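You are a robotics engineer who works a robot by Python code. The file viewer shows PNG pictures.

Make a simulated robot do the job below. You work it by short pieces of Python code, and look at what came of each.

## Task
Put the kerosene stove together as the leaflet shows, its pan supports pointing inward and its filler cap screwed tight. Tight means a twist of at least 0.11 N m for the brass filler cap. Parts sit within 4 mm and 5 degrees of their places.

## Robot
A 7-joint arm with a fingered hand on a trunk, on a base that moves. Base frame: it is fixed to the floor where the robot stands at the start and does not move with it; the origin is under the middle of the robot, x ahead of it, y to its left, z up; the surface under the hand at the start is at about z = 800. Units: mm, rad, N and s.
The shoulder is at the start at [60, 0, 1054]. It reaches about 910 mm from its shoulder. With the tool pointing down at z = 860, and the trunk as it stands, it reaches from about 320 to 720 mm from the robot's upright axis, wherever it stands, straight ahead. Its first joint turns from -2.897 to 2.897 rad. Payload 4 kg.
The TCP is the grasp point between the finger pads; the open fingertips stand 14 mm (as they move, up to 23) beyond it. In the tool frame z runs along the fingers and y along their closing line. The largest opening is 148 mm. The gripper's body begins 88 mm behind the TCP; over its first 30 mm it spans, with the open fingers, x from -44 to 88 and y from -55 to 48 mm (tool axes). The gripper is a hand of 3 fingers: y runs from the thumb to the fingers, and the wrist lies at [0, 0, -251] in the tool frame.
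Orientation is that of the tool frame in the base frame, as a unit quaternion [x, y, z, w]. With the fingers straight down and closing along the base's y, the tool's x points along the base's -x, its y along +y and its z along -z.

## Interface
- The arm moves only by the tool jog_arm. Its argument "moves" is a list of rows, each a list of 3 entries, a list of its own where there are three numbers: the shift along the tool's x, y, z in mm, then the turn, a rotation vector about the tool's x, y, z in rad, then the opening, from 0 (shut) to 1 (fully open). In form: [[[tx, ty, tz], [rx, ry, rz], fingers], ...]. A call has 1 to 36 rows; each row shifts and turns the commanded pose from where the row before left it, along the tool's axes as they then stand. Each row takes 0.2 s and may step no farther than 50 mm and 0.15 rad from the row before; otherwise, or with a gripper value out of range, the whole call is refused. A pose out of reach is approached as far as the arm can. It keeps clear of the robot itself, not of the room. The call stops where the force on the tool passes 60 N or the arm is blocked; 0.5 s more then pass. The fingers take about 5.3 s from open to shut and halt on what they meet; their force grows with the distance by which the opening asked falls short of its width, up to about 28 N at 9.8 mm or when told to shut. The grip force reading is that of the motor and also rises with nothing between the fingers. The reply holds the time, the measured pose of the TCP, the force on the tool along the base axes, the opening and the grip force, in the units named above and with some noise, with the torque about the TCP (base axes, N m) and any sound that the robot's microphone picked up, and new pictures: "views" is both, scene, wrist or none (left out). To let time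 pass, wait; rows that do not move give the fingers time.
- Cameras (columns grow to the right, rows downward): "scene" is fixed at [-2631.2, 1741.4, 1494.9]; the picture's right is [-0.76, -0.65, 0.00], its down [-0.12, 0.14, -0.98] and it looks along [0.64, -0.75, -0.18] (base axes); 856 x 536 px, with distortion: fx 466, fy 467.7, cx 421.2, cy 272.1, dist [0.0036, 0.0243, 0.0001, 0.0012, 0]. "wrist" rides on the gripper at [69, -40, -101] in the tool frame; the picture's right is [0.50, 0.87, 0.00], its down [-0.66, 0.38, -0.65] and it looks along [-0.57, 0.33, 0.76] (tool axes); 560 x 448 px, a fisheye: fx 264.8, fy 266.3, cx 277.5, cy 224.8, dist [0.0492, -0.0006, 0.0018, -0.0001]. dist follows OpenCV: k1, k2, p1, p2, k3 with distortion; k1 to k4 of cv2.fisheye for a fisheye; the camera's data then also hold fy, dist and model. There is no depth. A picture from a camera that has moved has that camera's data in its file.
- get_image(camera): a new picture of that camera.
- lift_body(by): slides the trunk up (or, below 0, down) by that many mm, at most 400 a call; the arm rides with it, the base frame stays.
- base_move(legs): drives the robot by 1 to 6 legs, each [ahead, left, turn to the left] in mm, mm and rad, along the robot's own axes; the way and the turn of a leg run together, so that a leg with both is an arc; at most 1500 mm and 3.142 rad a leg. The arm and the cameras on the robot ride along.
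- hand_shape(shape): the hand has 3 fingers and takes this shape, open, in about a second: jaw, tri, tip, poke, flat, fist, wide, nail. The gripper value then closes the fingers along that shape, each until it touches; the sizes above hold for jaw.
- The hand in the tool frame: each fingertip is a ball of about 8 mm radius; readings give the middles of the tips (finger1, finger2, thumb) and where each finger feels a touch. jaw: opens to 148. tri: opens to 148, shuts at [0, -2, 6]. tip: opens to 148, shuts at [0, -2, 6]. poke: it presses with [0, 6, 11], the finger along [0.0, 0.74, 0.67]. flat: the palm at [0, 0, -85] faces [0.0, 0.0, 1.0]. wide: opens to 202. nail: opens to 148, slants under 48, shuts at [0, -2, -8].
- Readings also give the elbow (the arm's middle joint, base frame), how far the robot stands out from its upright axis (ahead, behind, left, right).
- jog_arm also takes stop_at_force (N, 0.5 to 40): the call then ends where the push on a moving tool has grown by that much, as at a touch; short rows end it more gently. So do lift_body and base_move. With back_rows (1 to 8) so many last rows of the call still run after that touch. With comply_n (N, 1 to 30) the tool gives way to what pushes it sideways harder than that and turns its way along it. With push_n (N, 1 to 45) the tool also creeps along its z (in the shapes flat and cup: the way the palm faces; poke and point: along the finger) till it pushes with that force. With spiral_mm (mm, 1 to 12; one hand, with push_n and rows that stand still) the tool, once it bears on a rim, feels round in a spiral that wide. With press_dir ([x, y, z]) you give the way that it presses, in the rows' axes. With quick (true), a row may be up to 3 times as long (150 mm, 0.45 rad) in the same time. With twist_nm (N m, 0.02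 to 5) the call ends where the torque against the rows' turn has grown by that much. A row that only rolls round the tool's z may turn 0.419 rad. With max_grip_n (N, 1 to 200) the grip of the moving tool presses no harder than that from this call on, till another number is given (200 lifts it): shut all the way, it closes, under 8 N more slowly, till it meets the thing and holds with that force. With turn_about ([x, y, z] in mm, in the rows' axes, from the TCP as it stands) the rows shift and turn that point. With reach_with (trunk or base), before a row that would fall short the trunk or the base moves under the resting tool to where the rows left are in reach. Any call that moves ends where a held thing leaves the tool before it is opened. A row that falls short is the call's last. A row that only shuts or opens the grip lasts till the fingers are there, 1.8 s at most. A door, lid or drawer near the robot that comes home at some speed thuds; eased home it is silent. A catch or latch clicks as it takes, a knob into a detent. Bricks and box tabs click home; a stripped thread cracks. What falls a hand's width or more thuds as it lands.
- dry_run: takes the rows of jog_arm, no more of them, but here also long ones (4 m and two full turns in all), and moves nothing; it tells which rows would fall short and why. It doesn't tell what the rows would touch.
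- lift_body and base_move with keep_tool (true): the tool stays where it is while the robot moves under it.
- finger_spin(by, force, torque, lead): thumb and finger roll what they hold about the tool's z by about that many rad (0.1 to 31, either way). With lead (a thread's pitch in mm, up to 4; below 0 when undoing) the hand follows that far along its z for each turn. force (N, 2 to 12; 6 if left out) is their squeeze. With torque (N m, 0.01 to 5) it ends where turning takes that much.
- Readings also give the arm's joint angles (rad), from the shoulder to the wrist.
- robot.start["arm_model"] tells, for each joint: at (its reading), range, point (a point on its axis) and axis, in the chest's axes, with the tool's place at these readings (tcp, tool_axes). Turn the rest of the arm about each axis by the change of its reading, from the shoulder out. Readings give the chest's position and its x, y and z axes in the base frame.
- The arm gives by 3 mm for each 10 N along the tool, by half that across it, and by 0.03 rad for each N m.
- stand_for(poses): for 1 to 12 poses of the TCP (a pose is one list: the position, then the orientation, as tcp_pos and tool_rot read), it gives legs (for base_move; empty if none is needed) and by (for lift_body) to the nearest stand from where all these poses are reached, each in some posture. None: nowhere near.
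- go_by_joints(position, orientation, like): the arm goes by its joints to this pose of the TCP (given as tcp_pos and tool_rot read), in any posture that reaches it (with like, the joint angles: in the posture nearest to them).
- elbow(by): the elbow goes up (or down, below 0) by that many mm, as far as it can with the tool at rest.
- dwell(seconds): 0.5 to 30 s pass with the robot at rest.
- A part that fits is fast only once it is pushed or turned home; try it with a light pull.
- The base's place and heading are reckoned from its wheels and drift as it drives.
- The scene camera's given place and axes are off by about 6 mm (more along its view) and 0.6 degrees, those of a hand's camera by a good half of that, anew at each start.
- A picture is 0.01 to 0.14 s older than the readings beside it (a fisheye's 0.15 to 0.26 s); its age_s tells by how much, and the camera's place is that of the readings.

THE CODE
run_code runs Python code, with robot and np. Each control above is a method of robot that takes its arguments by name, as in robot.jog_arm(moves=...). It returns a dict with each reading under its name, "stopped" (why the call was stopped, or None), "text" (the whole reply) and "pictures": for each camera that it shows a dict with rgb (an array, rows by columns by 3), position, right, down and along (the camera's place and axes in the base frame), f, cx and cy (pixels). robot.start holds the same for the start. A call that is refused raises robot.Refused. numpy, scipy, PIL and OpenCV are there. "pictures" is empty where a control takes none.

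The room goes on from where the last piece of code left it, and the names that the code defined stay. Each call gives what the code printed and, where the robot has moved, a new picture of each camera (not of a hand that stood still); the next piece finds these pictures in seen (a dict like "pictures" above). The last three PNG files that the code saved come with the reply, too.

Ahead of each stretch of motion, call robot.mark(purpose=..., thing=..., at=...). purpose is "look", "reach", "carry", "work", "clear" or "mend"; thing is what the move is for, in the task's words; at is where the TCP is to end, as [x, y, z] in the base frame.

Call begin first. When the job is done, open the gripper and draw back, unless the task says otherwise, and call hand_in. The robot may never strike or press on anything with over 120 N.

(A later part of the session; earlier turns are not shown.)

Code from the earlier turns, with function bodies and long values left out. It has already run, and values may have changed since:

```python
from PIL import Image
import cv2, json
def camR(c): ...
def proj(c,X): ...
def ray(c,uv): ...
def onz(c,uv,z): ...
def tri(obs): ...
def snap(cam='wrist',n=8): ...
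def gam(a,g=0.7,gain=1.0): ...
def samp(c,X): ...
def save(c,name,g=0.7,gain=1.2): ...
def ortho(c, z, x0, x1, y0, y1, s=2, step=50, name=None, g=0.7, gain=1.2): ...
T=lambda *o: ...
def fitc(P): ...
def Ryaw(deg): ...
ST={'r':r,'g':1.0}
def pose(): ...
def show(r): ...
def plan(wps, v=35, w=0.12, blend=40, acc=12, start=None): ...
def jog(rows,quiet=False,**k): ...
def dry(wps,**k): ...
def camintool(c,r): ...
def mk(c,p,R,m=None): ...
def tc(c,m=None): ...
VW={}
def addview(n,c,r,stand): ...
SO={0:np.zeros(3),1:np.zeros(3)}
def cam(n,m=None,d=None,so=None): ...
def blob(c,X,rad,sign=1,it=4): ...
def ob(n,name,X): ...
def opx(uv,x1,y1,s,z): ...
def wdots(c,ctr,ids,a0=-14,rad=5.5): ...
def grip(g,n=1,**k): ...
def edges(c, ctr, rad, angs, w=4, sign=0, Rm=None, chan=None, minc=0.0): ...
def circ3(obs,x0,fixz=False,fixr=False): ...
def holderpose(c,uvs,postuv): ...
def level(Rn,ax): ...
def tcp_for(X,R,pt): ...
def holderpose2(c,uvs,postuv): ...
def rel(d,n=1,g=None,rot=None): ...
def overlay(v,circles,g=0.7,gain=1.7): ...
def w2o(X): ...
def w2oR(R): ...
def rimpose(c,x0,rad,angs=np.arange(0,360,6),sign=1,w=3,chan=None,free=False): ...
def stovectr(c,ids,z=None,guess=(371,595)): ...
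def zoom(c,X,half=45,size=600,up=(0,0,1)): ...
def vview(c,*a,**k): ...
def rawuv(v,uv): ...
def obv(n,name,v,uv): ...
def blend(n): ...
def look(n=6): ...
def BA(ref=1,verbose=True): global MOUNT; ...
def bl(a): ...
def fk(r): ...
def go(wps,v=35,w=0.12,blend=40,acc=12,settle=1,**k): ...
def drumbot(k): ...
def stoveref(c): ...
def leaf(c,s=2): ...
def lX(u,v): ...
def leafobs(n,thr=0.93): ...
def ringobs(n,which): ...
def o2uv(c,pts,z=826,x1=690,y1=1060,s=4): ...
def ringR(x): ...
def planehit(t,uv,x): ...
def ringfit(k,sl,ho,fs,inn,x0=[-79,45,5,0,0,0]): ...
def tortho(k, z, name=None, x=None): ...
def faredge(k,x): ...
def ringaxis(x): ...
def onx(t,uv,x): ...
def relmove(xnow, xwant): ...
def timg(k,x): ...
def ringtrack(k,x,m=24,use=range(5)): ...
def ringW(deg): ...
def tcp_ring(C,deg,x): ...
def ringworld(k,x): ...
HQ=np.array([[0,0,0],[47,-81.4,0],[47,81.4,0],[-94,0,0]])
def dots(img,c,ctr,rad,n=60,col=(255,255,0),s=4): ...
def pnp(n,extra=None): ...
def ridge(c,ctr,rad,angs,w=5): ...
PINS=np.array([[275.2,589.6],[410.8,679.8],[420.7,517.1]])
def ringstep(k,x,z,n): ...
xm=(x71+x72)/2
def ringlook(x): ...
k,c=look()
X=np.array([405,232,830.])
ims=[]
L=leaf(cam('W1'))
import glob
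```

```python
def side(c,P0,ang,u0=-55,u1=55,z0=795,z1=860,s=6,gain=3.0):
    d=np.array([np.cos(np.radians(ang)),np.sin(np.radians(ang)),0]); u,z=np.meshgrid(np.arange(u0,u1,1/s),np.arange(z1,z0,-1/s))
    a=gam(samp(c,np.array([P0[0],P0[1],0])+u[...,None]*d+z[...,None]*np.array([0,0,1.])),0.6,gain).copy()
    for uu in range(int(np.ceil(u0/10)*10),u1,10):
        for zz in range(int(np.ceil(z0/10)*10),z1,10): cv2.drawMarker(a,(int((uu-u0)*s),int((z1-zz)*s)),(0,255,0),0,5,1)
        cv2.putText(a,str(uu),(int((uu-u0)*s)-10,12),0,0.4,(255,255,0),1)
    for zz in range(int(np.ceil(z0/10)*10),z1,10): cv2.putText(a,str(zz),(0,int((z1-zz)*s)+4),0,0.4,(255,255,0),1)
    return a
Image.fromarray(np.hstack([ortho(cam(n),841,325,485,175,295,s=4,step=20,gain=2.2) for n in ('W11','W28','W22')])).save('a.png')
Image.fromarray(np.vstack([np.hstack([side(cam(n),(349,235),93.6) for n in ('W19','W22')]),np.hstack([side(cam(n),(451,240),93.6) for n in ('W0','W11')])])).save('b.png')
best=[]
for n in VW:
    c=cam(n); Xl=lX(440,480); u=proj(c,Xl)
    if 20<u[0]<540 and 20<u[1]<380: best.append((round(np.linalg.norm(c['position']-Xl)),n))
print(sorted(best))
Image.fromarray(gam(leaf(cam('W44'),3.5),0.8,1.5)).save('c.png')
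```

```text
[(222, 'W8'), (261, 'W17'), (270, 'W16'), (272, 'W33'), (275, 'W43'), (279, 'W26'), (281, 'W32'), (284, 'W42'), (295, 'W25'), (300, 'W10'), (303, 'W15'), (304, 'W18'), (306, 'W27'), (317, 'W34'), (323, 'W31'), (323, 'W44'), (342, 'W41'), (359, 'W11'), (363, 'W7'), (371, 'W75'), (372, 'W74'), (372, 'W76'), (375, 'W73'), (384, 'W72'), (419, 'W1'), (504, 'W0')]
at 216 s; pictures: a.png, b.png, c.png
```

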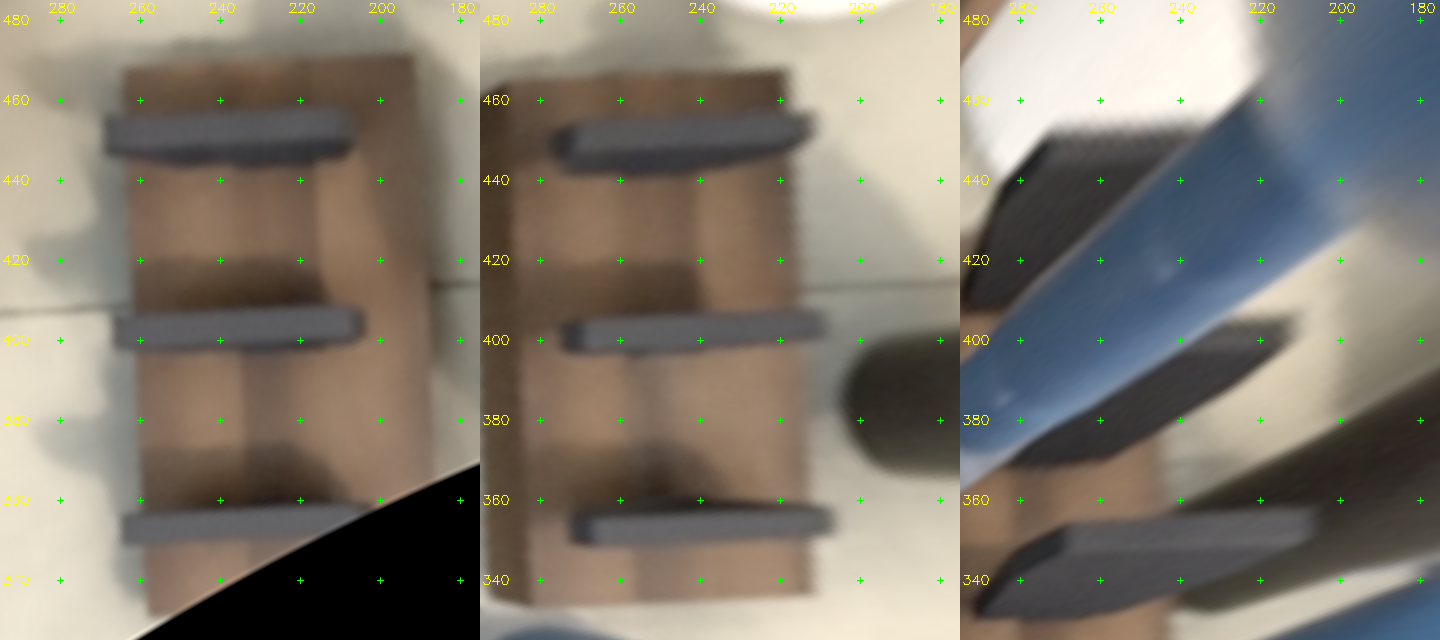

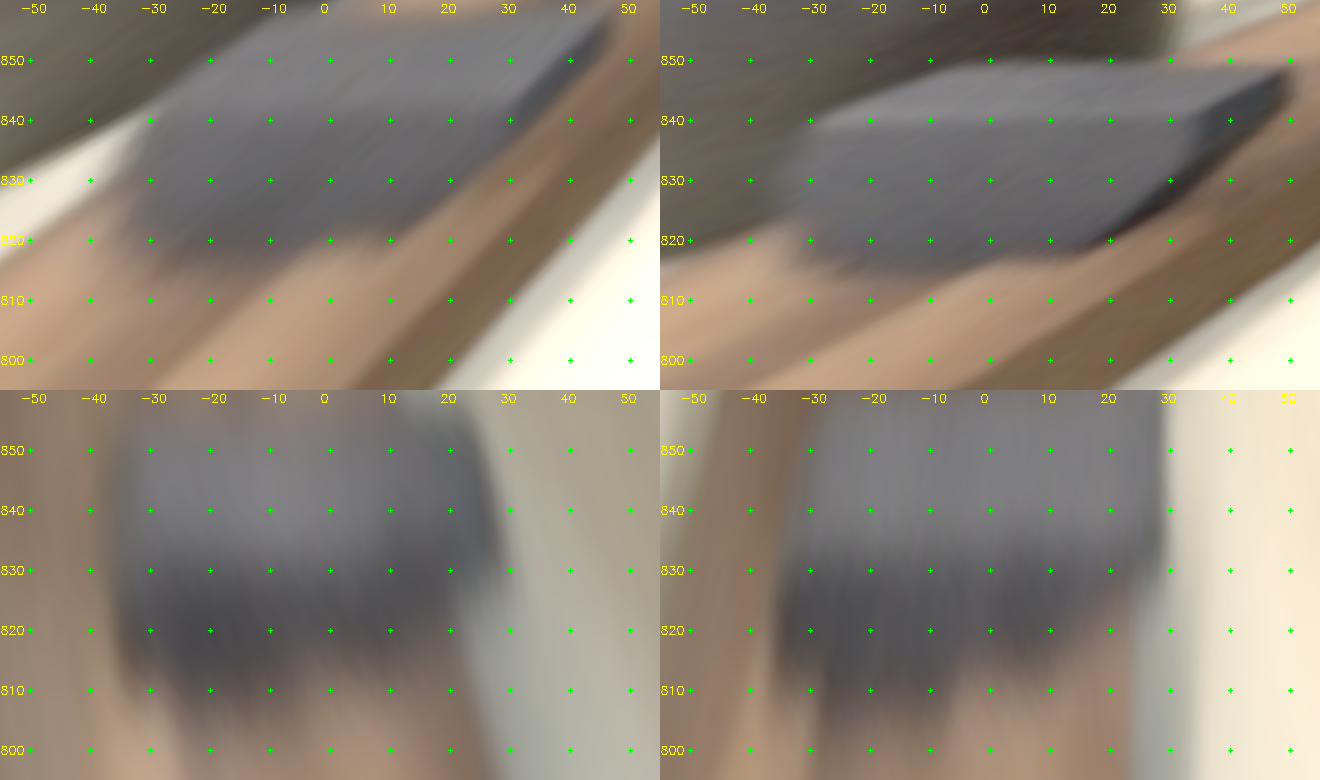

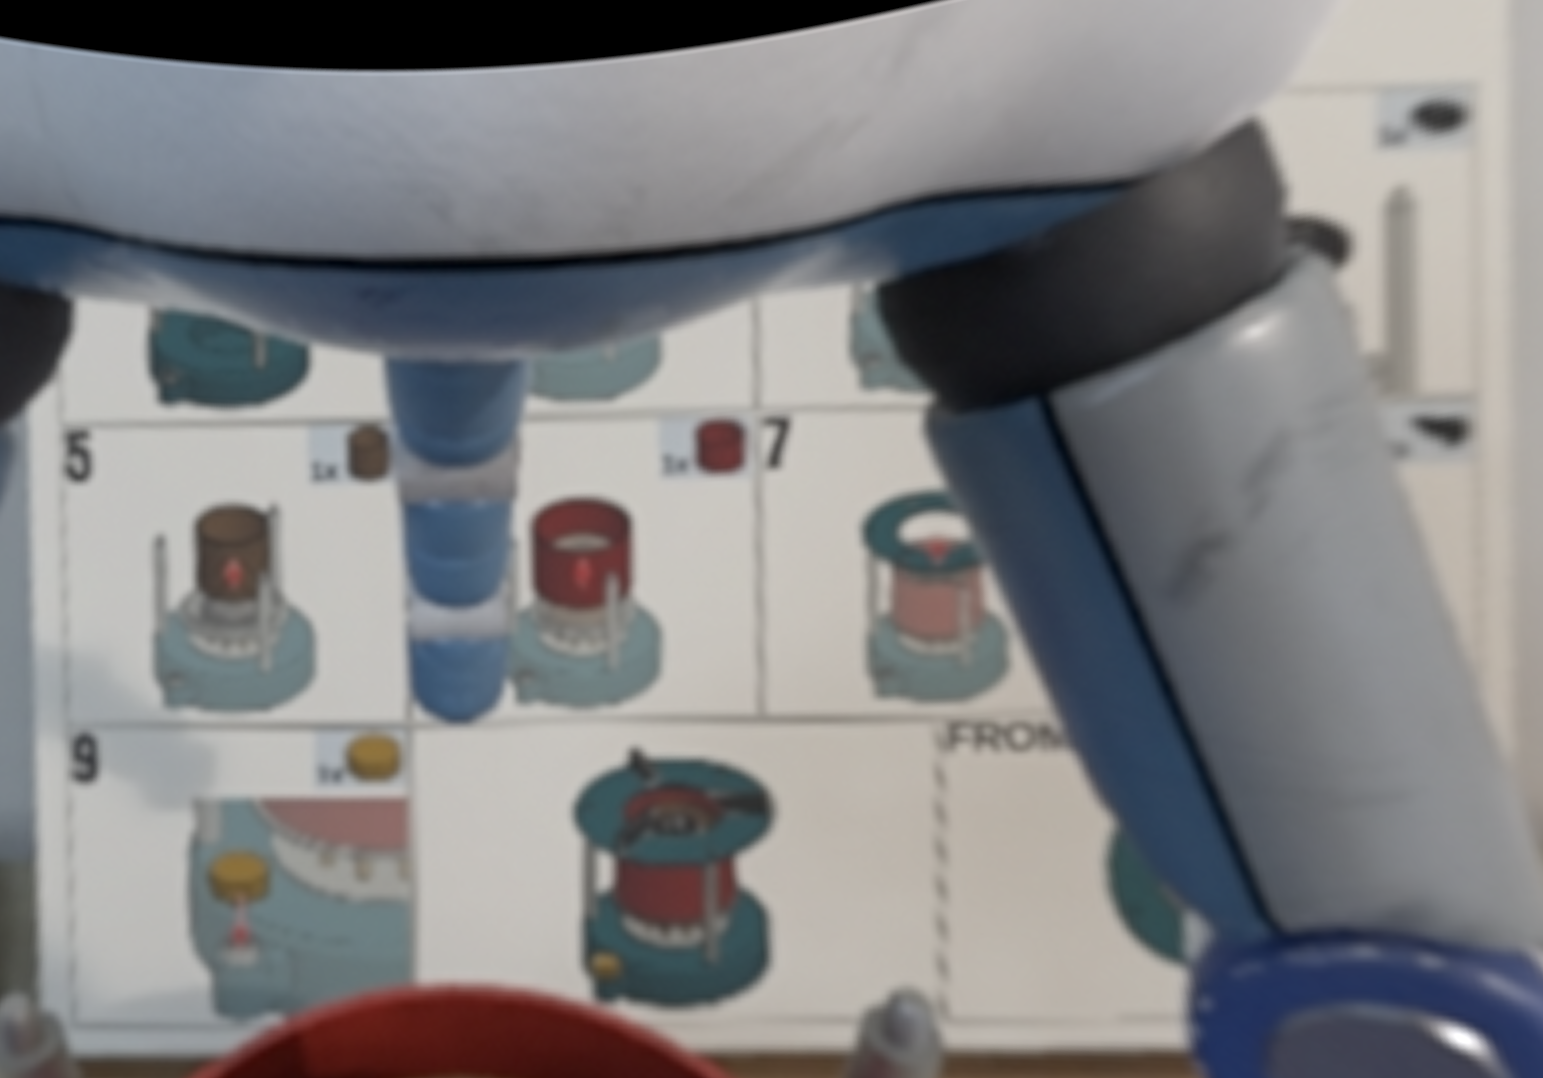

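```python
p,R=pose()
robot.mark(purpose='clear',thing='top ring',at=[318,660,1075])
r=go([(p+[0,0,24],None,None),((318,660,1075),Ryaw(-86.4),0.45)],v=20,blend=10,acc=8,settle=3)
k,c=look(); print(leafobs(k,0.88))
ortho(c,1001.3,245,495,470,720,s=4,step=20,name='a.png',gain=2.0)
def P7(X,yaw): return [*X,*Ryaw(yaw).as_quat()]
print(robot.stand_for(poses=[P7((354,226,836),-86),P7((452,231,836),-86),P7((447,600,1020),3.5),P7((326,660,1020),123.5),P7((334,526,1020),-116.5),P7((668,202,815),-30),P7((668,202,900),-30),P7((294,709,880),-86)])['text'])
```

```text
t 218.5 pos [ 317.6  658.9 1072.7] yaw,ry,rx [-86.35   0.26   0.4 ] F [-0.3, -0.3, -0.2] M [-0.01, 0.0, -0.03] gap 66.0 gf 0.0 STOP None
    {'mean force': [0.41, 0.39, 0.12], 'fingertips': [[36.2, 21.0, 5.7], [-35.1, 20.2, 5.8], [0.2, -41.0, 6.0]], 'joint angles': [-0.143, -0.113, -0.113, 2.009, -0.005, 1.25, -0.033], "joints allow a turn about the tool's z of": [2.967, -2.967], 'robot x, y, heading': [-56.8, 648.9, -0.005]}
W77
[0, 9, 12, 13, 21, 22]
legs: [[225.0, -225.0, 0.0]]
by: -200.0
at 219 s; pictures: scene, wrist, a.png
```

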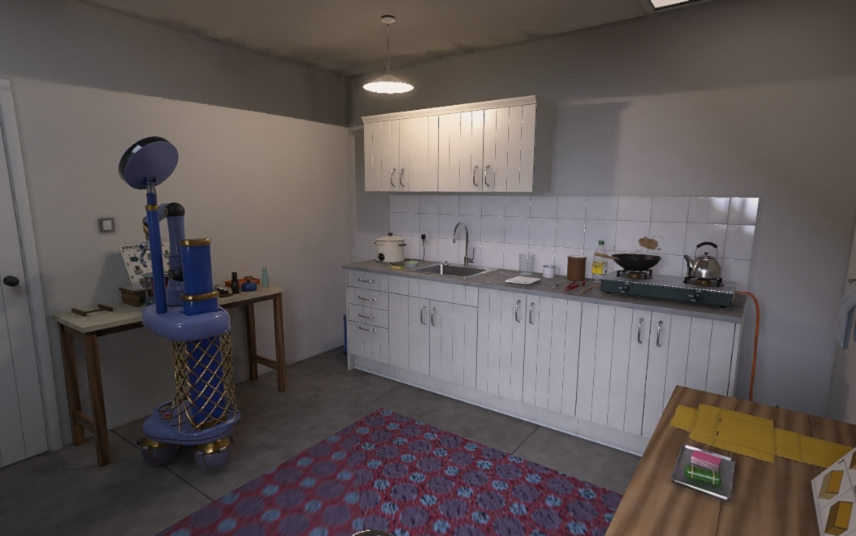

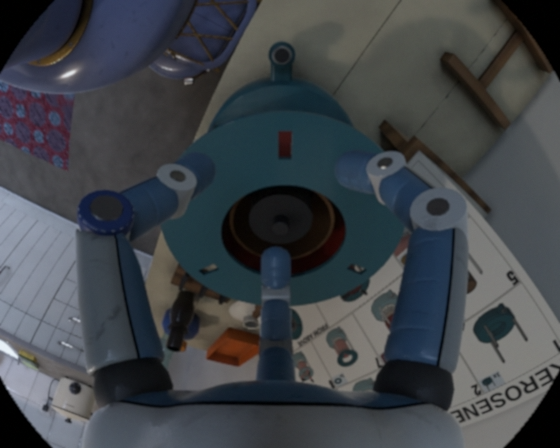

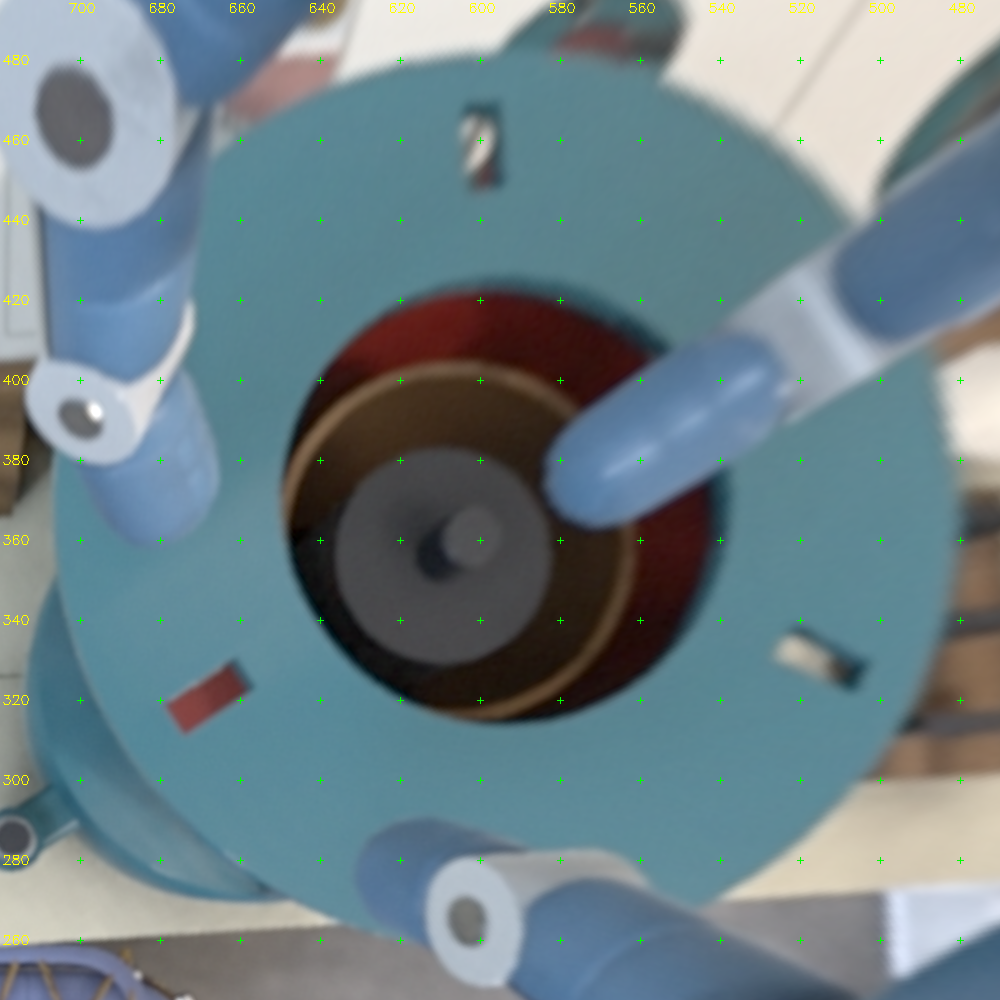

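```python
robot.mark(purpose='reach',thing='pan support',at=[358,260,1073])
r=robot.base_move(legs=[[44,-395,0]]); ST['r']=r; show(r); CUR=5; SO[5]=SO[2].copy()
k,c=look(); print(leafobs(k,0.88))
ortho(c,840.5,300,500,150,320,s=4,step=20,name='a.png',gain=2.0)
dry([((668,202,900),Ryaw(-30),None),((668,202,815),None,None)])
dry([((326,660,1060),Ryaw(-236.5),None),((326,660,1015),None,None)])
dry([((340,460,1060),Ryaw(20),None),((326,660,1060),Ryaw(123.5),None),((326,660,1015),None,None)])
```

```text
t 221.2 pos [ 361.1  264.5 1074.2] yaw,ry,rx [-86.35   0.26   0.4 ] F [-0.6, -0.6, -0.2] M [-0.02, 0.0, 0.01] gap 66.0 gf 0.0 STOP None
    {'fingertips': [[36.2, 21.0, 5.7], [-35.1, 20.2, 5.8], [0.2, -41.0, 6.0]], 'joint angles': [-0.143, -0.113, -0.113, 2.009, -0.005, 1.25, -0.033], 'robot x, y, heading': [-15.1, 260.1, -0.002]}
W78
[15, 17, 21]
every row is in reach
fingertips at the last pose, as now bent (base frame): [[648.0, 238.0, 807.0], [709.0, 201.0, 807.0], [648.0, 166.0, 807.0]]
every row is in reach
fingertips at the last pose, as now bent (base frame): [[329.0, 618.0, 1007.0], [291.0, 678.0, 1007.0], [361.0, 682.0, 1007.0]]
every row is in reach
fingertips at the last pose, as now bent (base frame): [[329.0, 618.0, 1007.0], [291.0, 678.0, 1008.0], [361.0, 682.0, 1008.0]]
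at 221 s; pictures: scene, wrist, a.png
```

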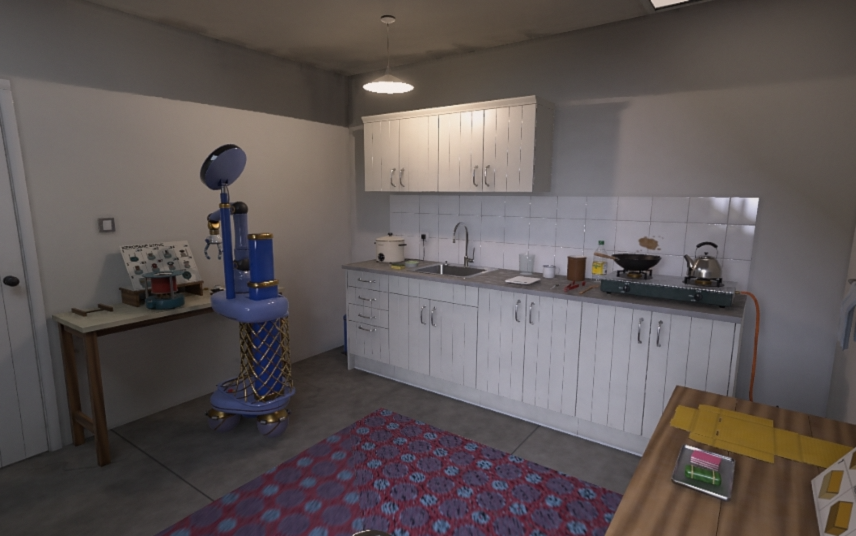

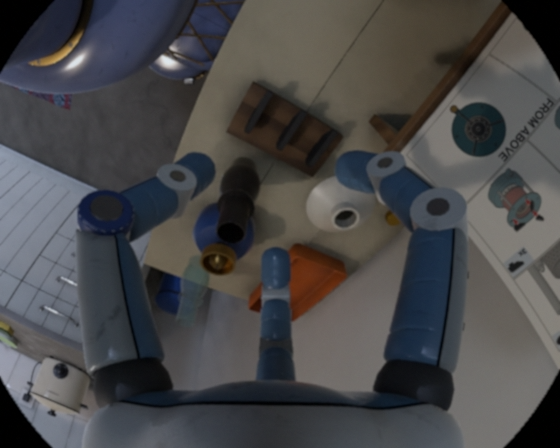

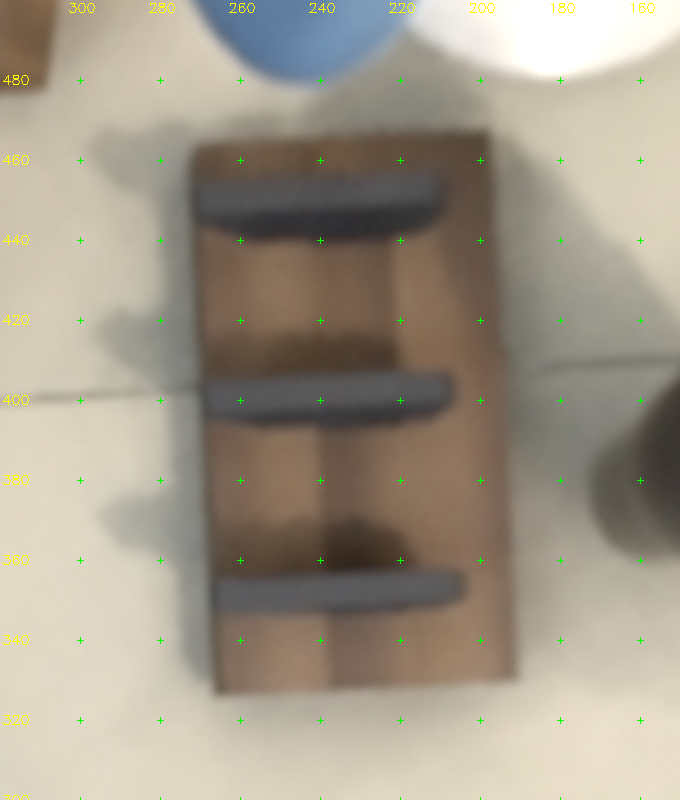

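```python
Image.fromarray(np.hstack([ortho(cam(n),958,340,460,70,190,s=4,step=20,gain=3) for n in ('W78','W0','W11')])).save('a.png')
Image.fromarray(np.hstack([side(cam(n),(399,131),a,-50,50,790,980,s=4) for n,a in (('W28',4),('W19',23),('W78',22))])).save('b.png')
# knuckle positions in the tool frame from the thumb's plane x=0
for n,uvs in (('W78',[(105,210),(176,176)]),('W76',[(91,210),(159,170)]),('W75',[(117,208),(193,184)])):
    t=tc(VW[n]['c'])
    for uv in uvs:
        d=ray(t,np.array(uv,float)); print(n,(t['position']+d*(10-t['position'][0])/d[0]))
```

```text
W78 [ 10.   -62.61 -45.43]
W78 [ 10.   -48.36 -15.93]
W76 [ 10.   -66.24 -47.62]
W76 [ 10.   -55.22 -16.74]
W75 [ 10.   -59.81 -42.77]
W75 [ 10.   -41.11 -16.29]
at 221 s; pictures: a.png, b.png
```

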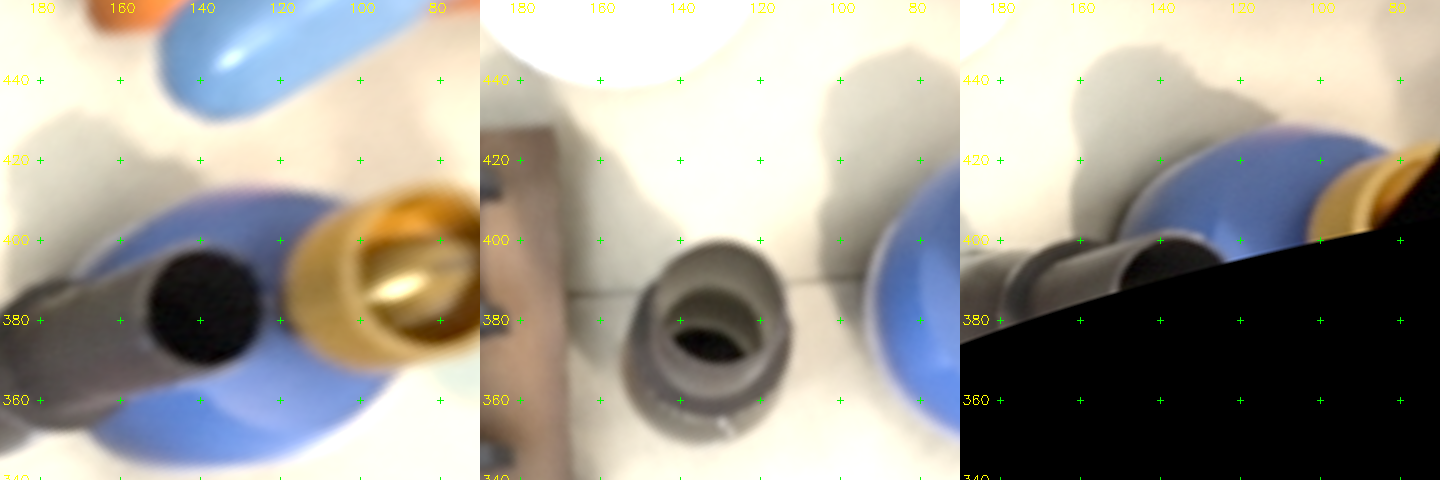

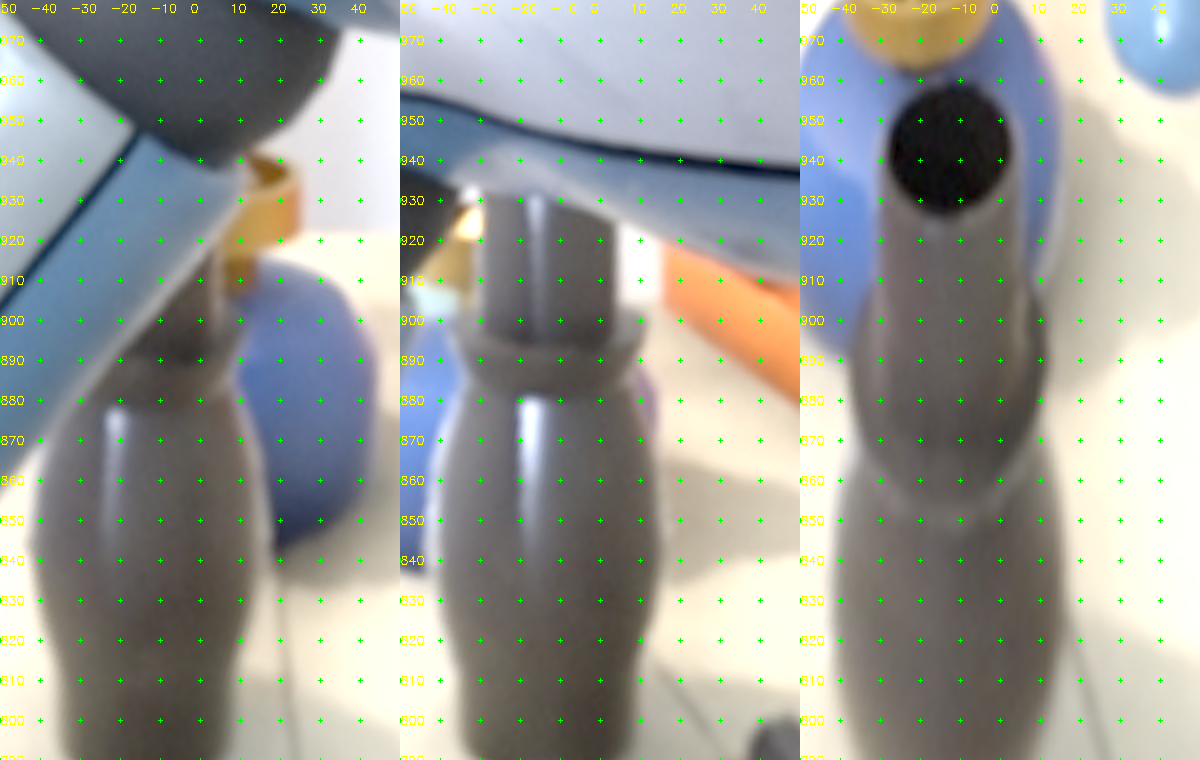

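```python
robot.mark(purpose='reach',thing='pan support',at=[357,229,835])
r=go([((358,240,950),Ryaw(-86.6),0.25),((357,230,866),None,0.2)],v=35,blend=30,settle=3)
k,c=look()
a=ortho(c,840.5,325,485,180,300,s=6,step=10,gain=2.5)
Image.fromarray(a).save('a.png')
Image.fromarray(np.vstack([side(c,P,93.4) for P in ((348.5,235),(397.5,238),(446.5,241))])).save('b.png'); print(c['p'])
```

```text
t 223.9 pos [357.2 228.9 865.1] yaw,ry,rx [-86.35   0.17   0.16] F [0.6, -0.2, -0.4] M [0.02, 0.02, 0.0] gap 30.0 gf 0.1 STOP None
    {'mean force': [0.04, -0.48, -0.13], 'fingertips': [[20.1, 11.2, 5.4], [-20.5, 10.9, 6.4], [-0.5, -22.6, 6.1]], 'joint angles': [-0.058, 0.239, -0.154, 2.36, 0.072, 0.55, -0.22], "joints allow a turn about the tool's z of": [4.189, -4.014], 'robot x, y, heading': [-15.2, 260.5, -0.002]}
W79
[358.34 228.93 864.62]
at 224 s; pictures: scene, wrist, a.png, b.png
```

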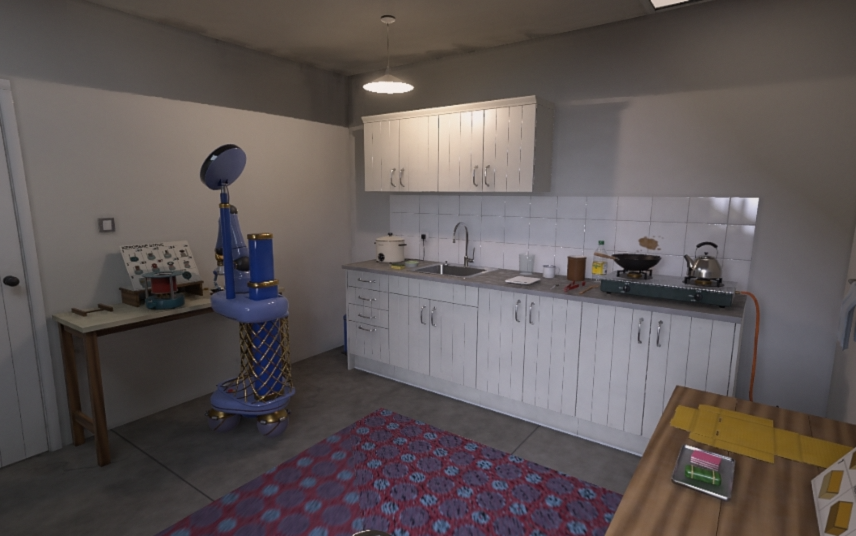

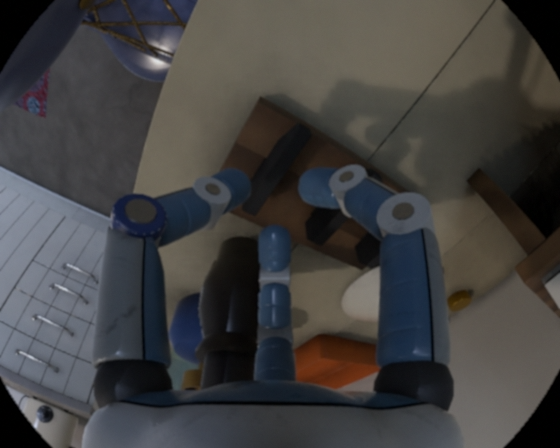

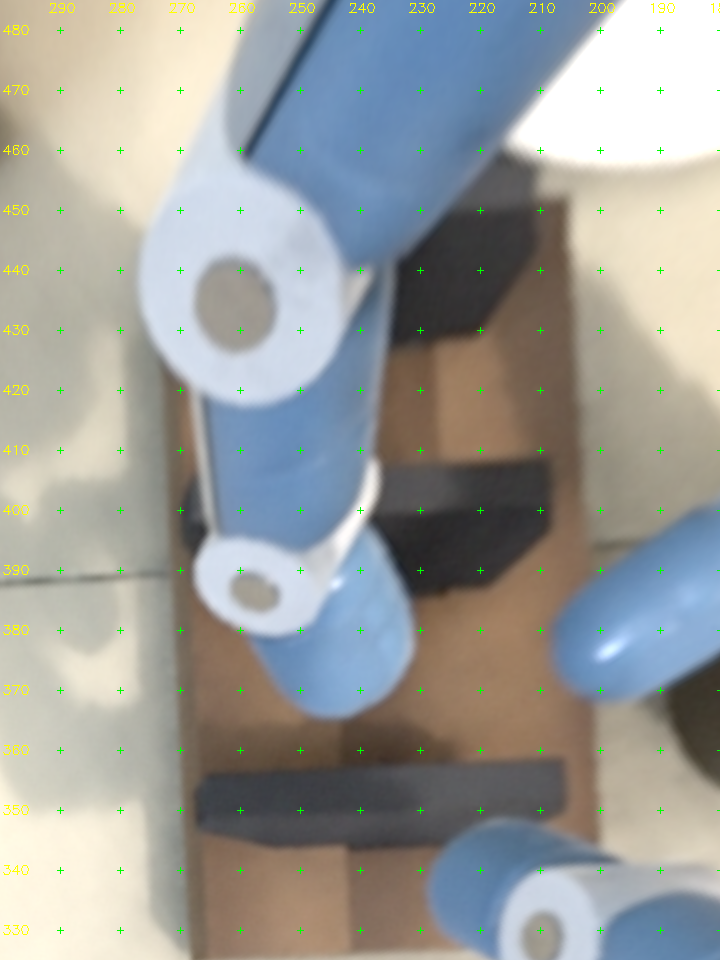

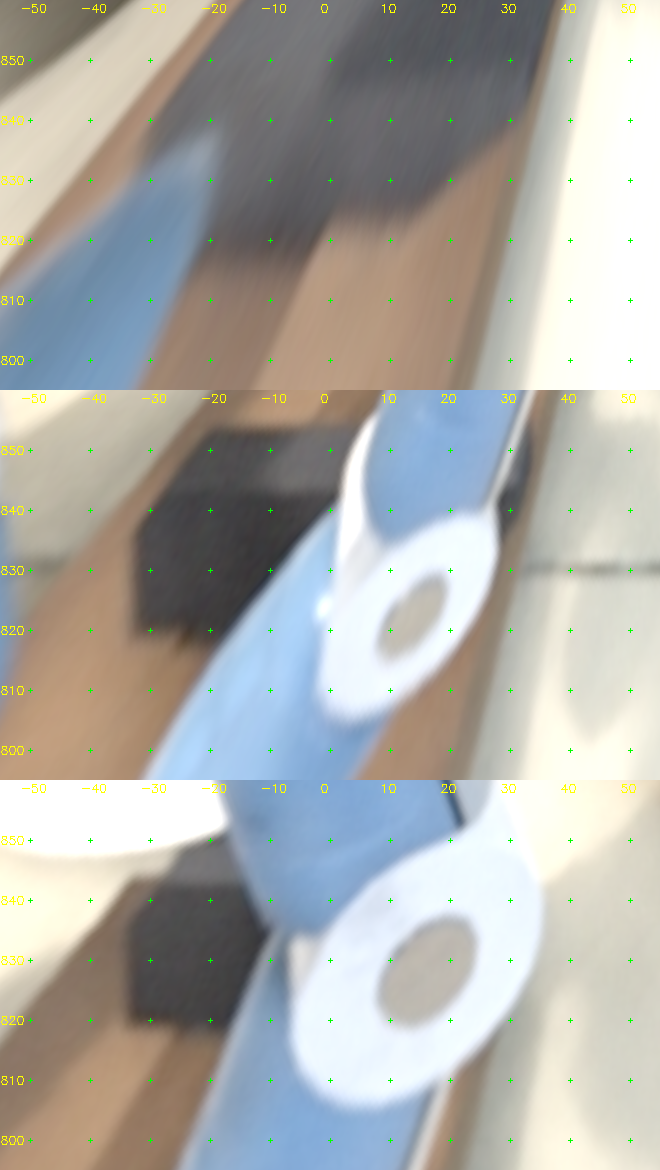

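```python
p,R=pose()
r=go([(p+[-1.3,-0.8,-25.3],None,None)],v=12,acc=6,settle=0,quiet=True)
r=grip(0.0,3,max_grip_n=14)
k,c=look(); print(c['p'])
def tside(k,y=-7.5,x0=-45,x1=55,z0=-20,z1=60,s=8,gain=3.0):
    t=tc(VW[k]['c']); u,z=np.meshgrid(np.arange(x0,x1,1/s),np.arange(z0,z1,1/s))
    a=gam(samp(t,np.stack([u,np.full_like(u,y),z],-1)),0.6,gain).copy()
    for uu in range(int(np.ceil(x0/10)*10),x1,10):
        for zz in range(int(np.ceil(z0/10)*10),z1,10): cv2.drawMarker(a,(int((uu-x0)*s),int((zz-z0)*s)),(0,255,0),0,5,1)
        cv2.putText(a,str(uu),(int((uu-x0)*s)-10,12),0,0.4,(255,255,0),1)
    for zz in range(int(np.ceil(z0/10)*10),z1,10): cv2.putText(a,str(zz),(0,int((zz-z0)*s)+4),0,0.4,(255,255,0),1)
    return a
def ttop(k,z,x0=-45,x1=55,y0=-30,y1=25,s=8,gain=3.0):
    t=tc(VW[k]['c']); u,y=np.meshgrid(np.arange(x0,x1,1/s),np.arange(y1,y0,-1/s))
    a=gam(samp(t,np.stack([u,y,np.full_like(u,z)],-1)),0.6,gain).copy()
    for uu in range(int(np.ceil(x0/10)*10),x1,10):
        for yy in range(int(np.ceil(y0/10)*10),y1,10): cv2.drawMarker(a,(int((uu-x0)*s),int((y1-yy)*s)),(0,255,0),0,5,1)
        cv2.putText(a,str(uu),(int((uu-x0)*s)-10,12),0,0.4,(255,255,0),1)
    for yy in range(int(np.ceil(y0/10)*10),y1,10): cv2.putText(a,str(yy),(0,int((y1-yy)*s)+4),0,0.4,(255,255,0),1)
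    return a
def crop(k,u0=200,u1=360,v0=95,v1=265,s=6,gain=3.0): return cv2.resize(gam(VW[k]['c']['rgb'],0.6,gain)[v0:v1,u0:u1],None,fx=s,fy=s,interpolation=cv2.INTER_CUBIC)
Image.fromarray(ttop(k,-3.0)).save('a.png'); Image.fromarray(crop(k)).save('b.png')
```

```text
t 227.0 pos [355.4 228.8 839.2] yaw,ry,rx [-86.35   0.17   0.16] F [-0.3, -0.9, 0.2] M [-0.02, 0.01, -0.04] gap 11.6 gf 14.2 STOP None
    {'mean force': [0.08, 0.18, 0.15], 'fingertips': [[5.7, 5.6, 3.7], [-5.1, 5.6, 2.6], [-0.3, -13.1, 5.1]], 'touch': [[3.2, 2.4, 3.9], [-3.7, 3.0, 3.9], [0.7, -9.0, 4.6]], 'joint angles': [-0.04, 0.309, -0.14, 2.379, 0.098, 0.463, -0.244], "joints allow a turn about the tool's z of": [4.189, -4.014], 'robot x, y, heading': [-15.2, 260.5, -0.002]}
W80
[356.84 228.74 839.03]
at 227 s; pictures: scene, wrist, a.png, b.png
```

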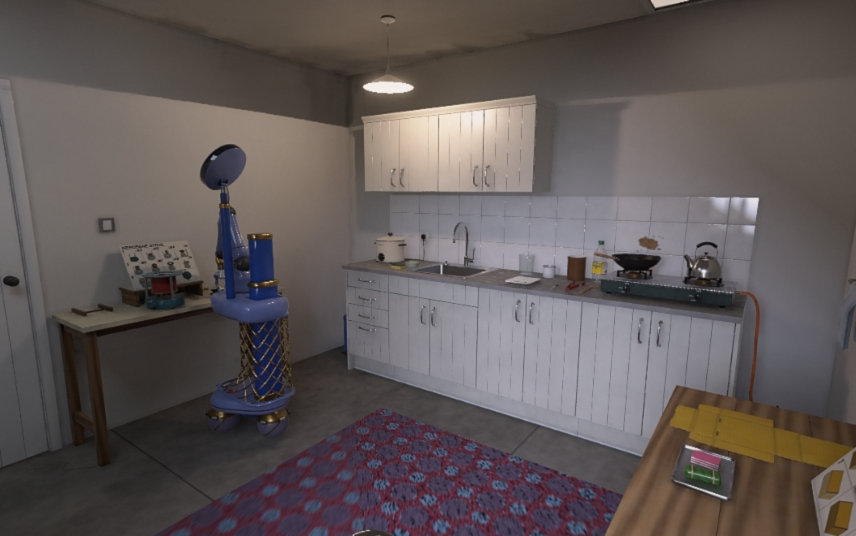

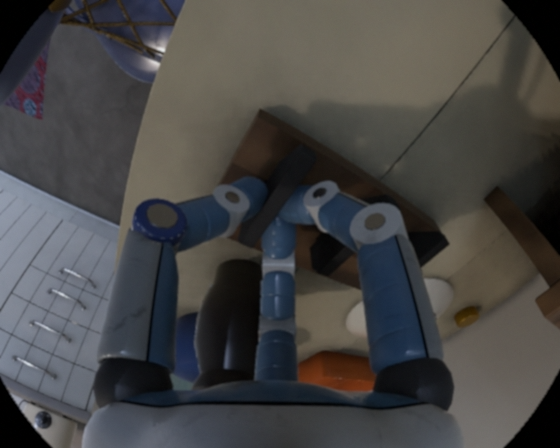

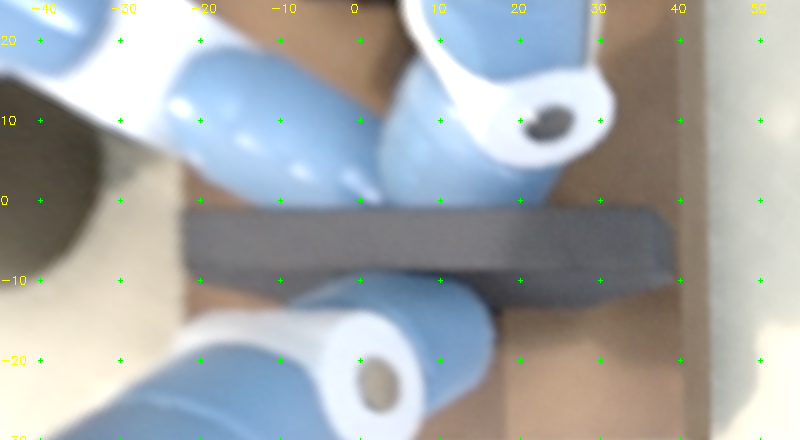

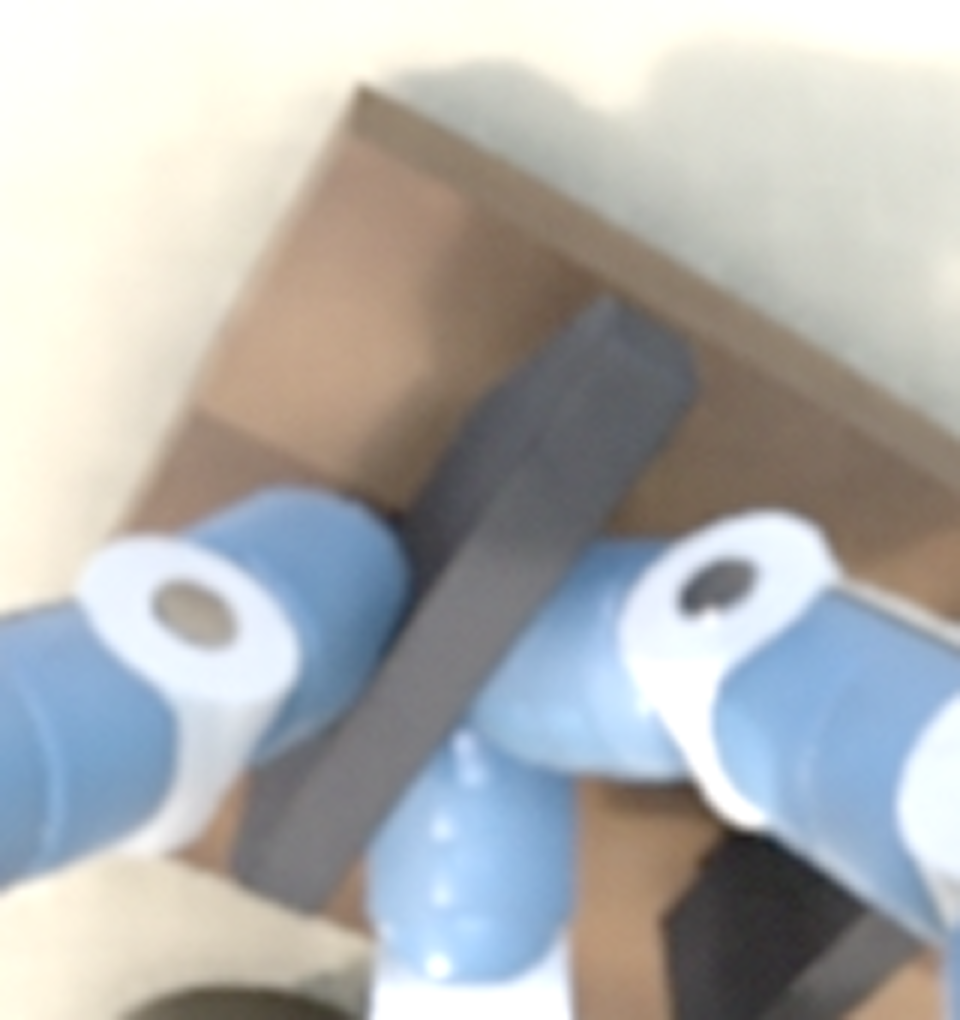

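```python
robot.mark(purpose='carry',thing='pan support',at=[337,522,1022])
p,R=pose()
r=go([(p+[0,0,32],None,None),(p+[0,90,110],Ryaw(-95),None)],v=25,blend=12,acc=5,settle=2)
k,c=look()
Image.fromarray(np.vstack([ttop(k,-3.0),tside(k,-8.7)])).save('a.png'); Image.fromarray(crop(k,gain=2.5)).save('b.png')
```

```text
t 229.7 pos [357.1 319.8 949.6] yaw,ry,rx [-94.94  -0.07  -0.25] F [0.5, 0.3, 0.0] M [-0.03, -0.02, 0.04] gap 10.8 gf 13.9 STOP None
    {'mean force': [0.12, -0.24, -0.52], 'fingertips': [[5.7, 5.6, 3.7], [-5.1, 5.6, 2.6], [-0.3, -13.1, 5.1]], 'touch': [[2.6, 3.2, 4.5], [-3.7, 3.5, 4.6], [-0.9, -7.9, 5.7]], 'joint angles': [-0.272, 0.044, -0.07, 2.258, -0.002, 0.84, 0.29], "joints allow a turn about the tool's z of": [2.618, -3.316], 'robot x, y, heading': [-15.2, 260.5, -0.002]}
W81
at 230 s; pictures: scene, wrist, a.png, b.png
```

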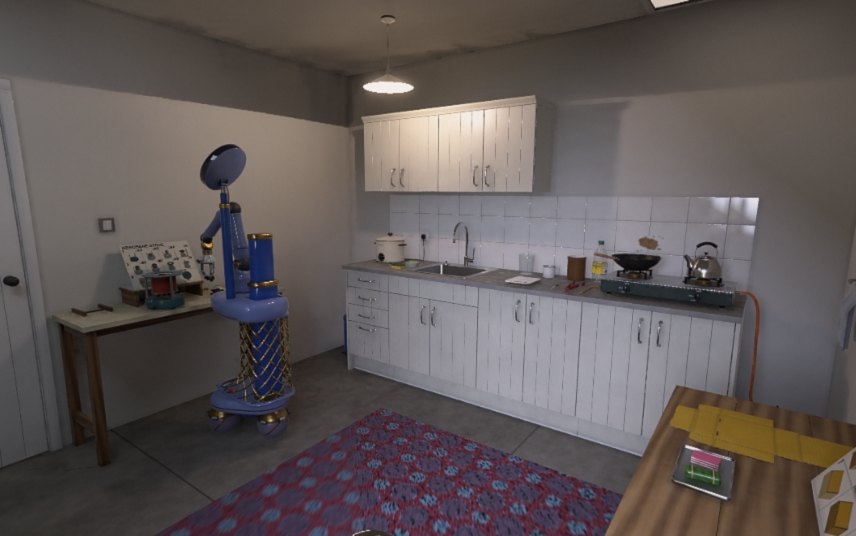

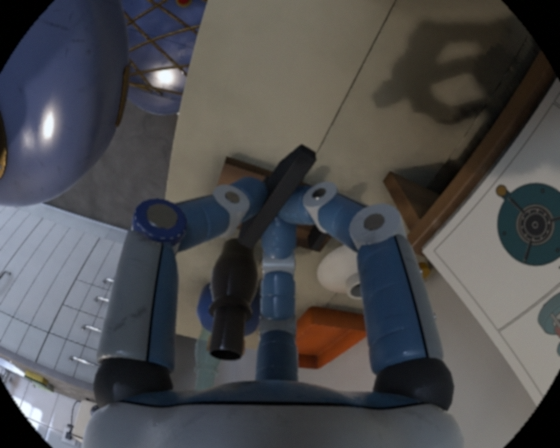

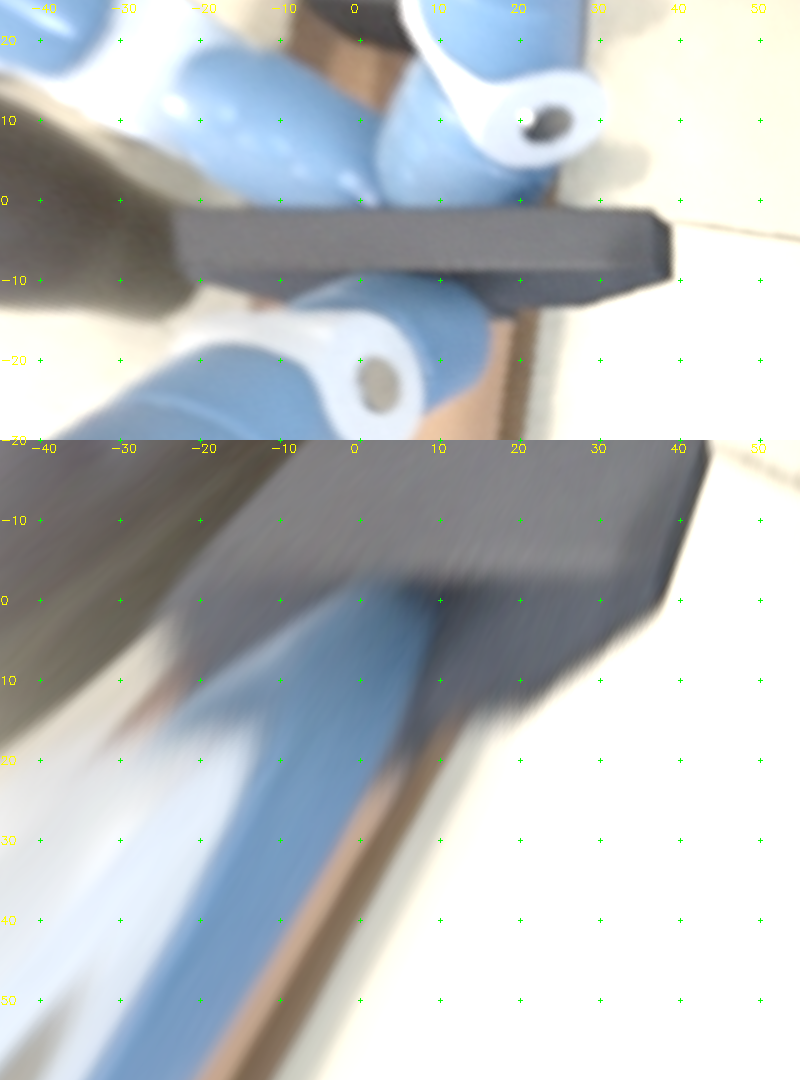

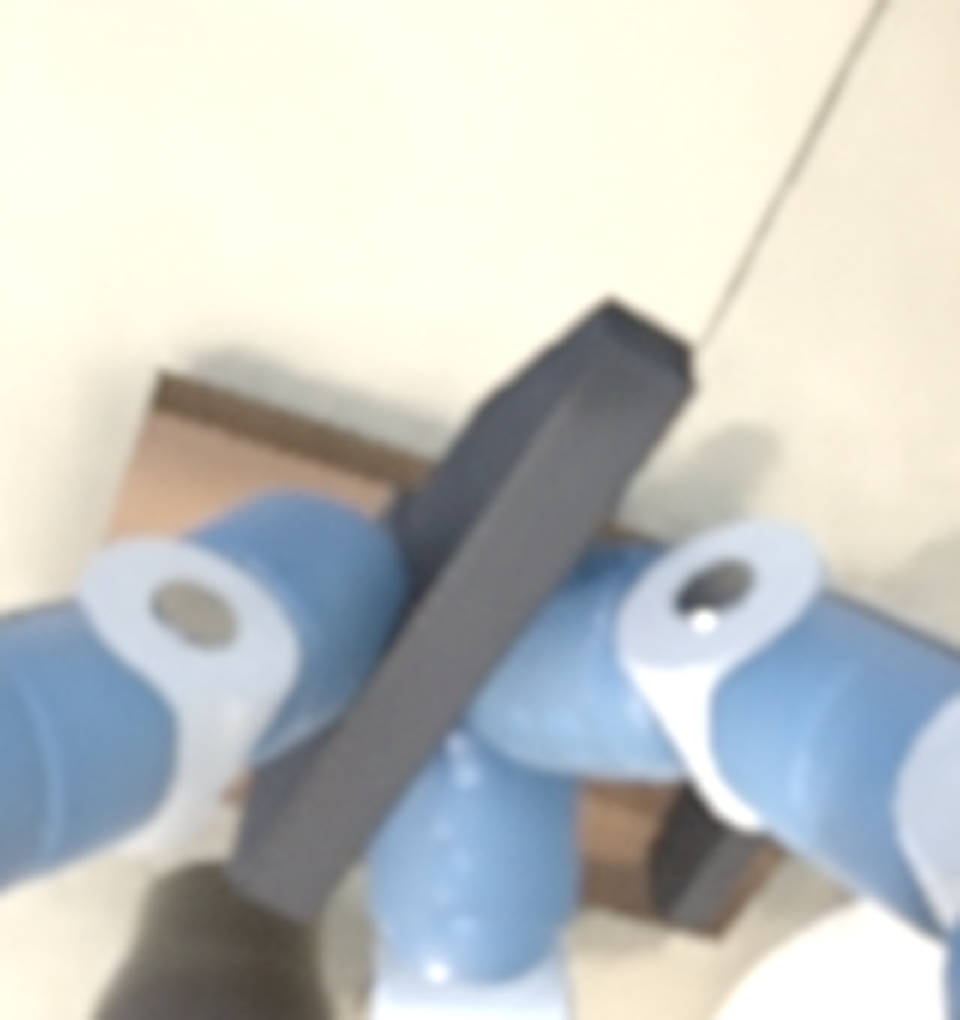

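```python
Image.fromarray(np.vstack([np.hstack([ortho(cam(n),819,325,425,175,275,s=5,step=10,gain=2.8) for n in ns]) for ns in (('W78','W79','W80'),('W11','W28','W81'))])).save('a.png')
Image.fromarray(np.vstack([ttop('W80',20,-60,50,-40,30),ttop('W79',45.6,-60,50,-40,30)])).save('b.png')
```

```text
at 230 s; pictures: a.png, b.png
```

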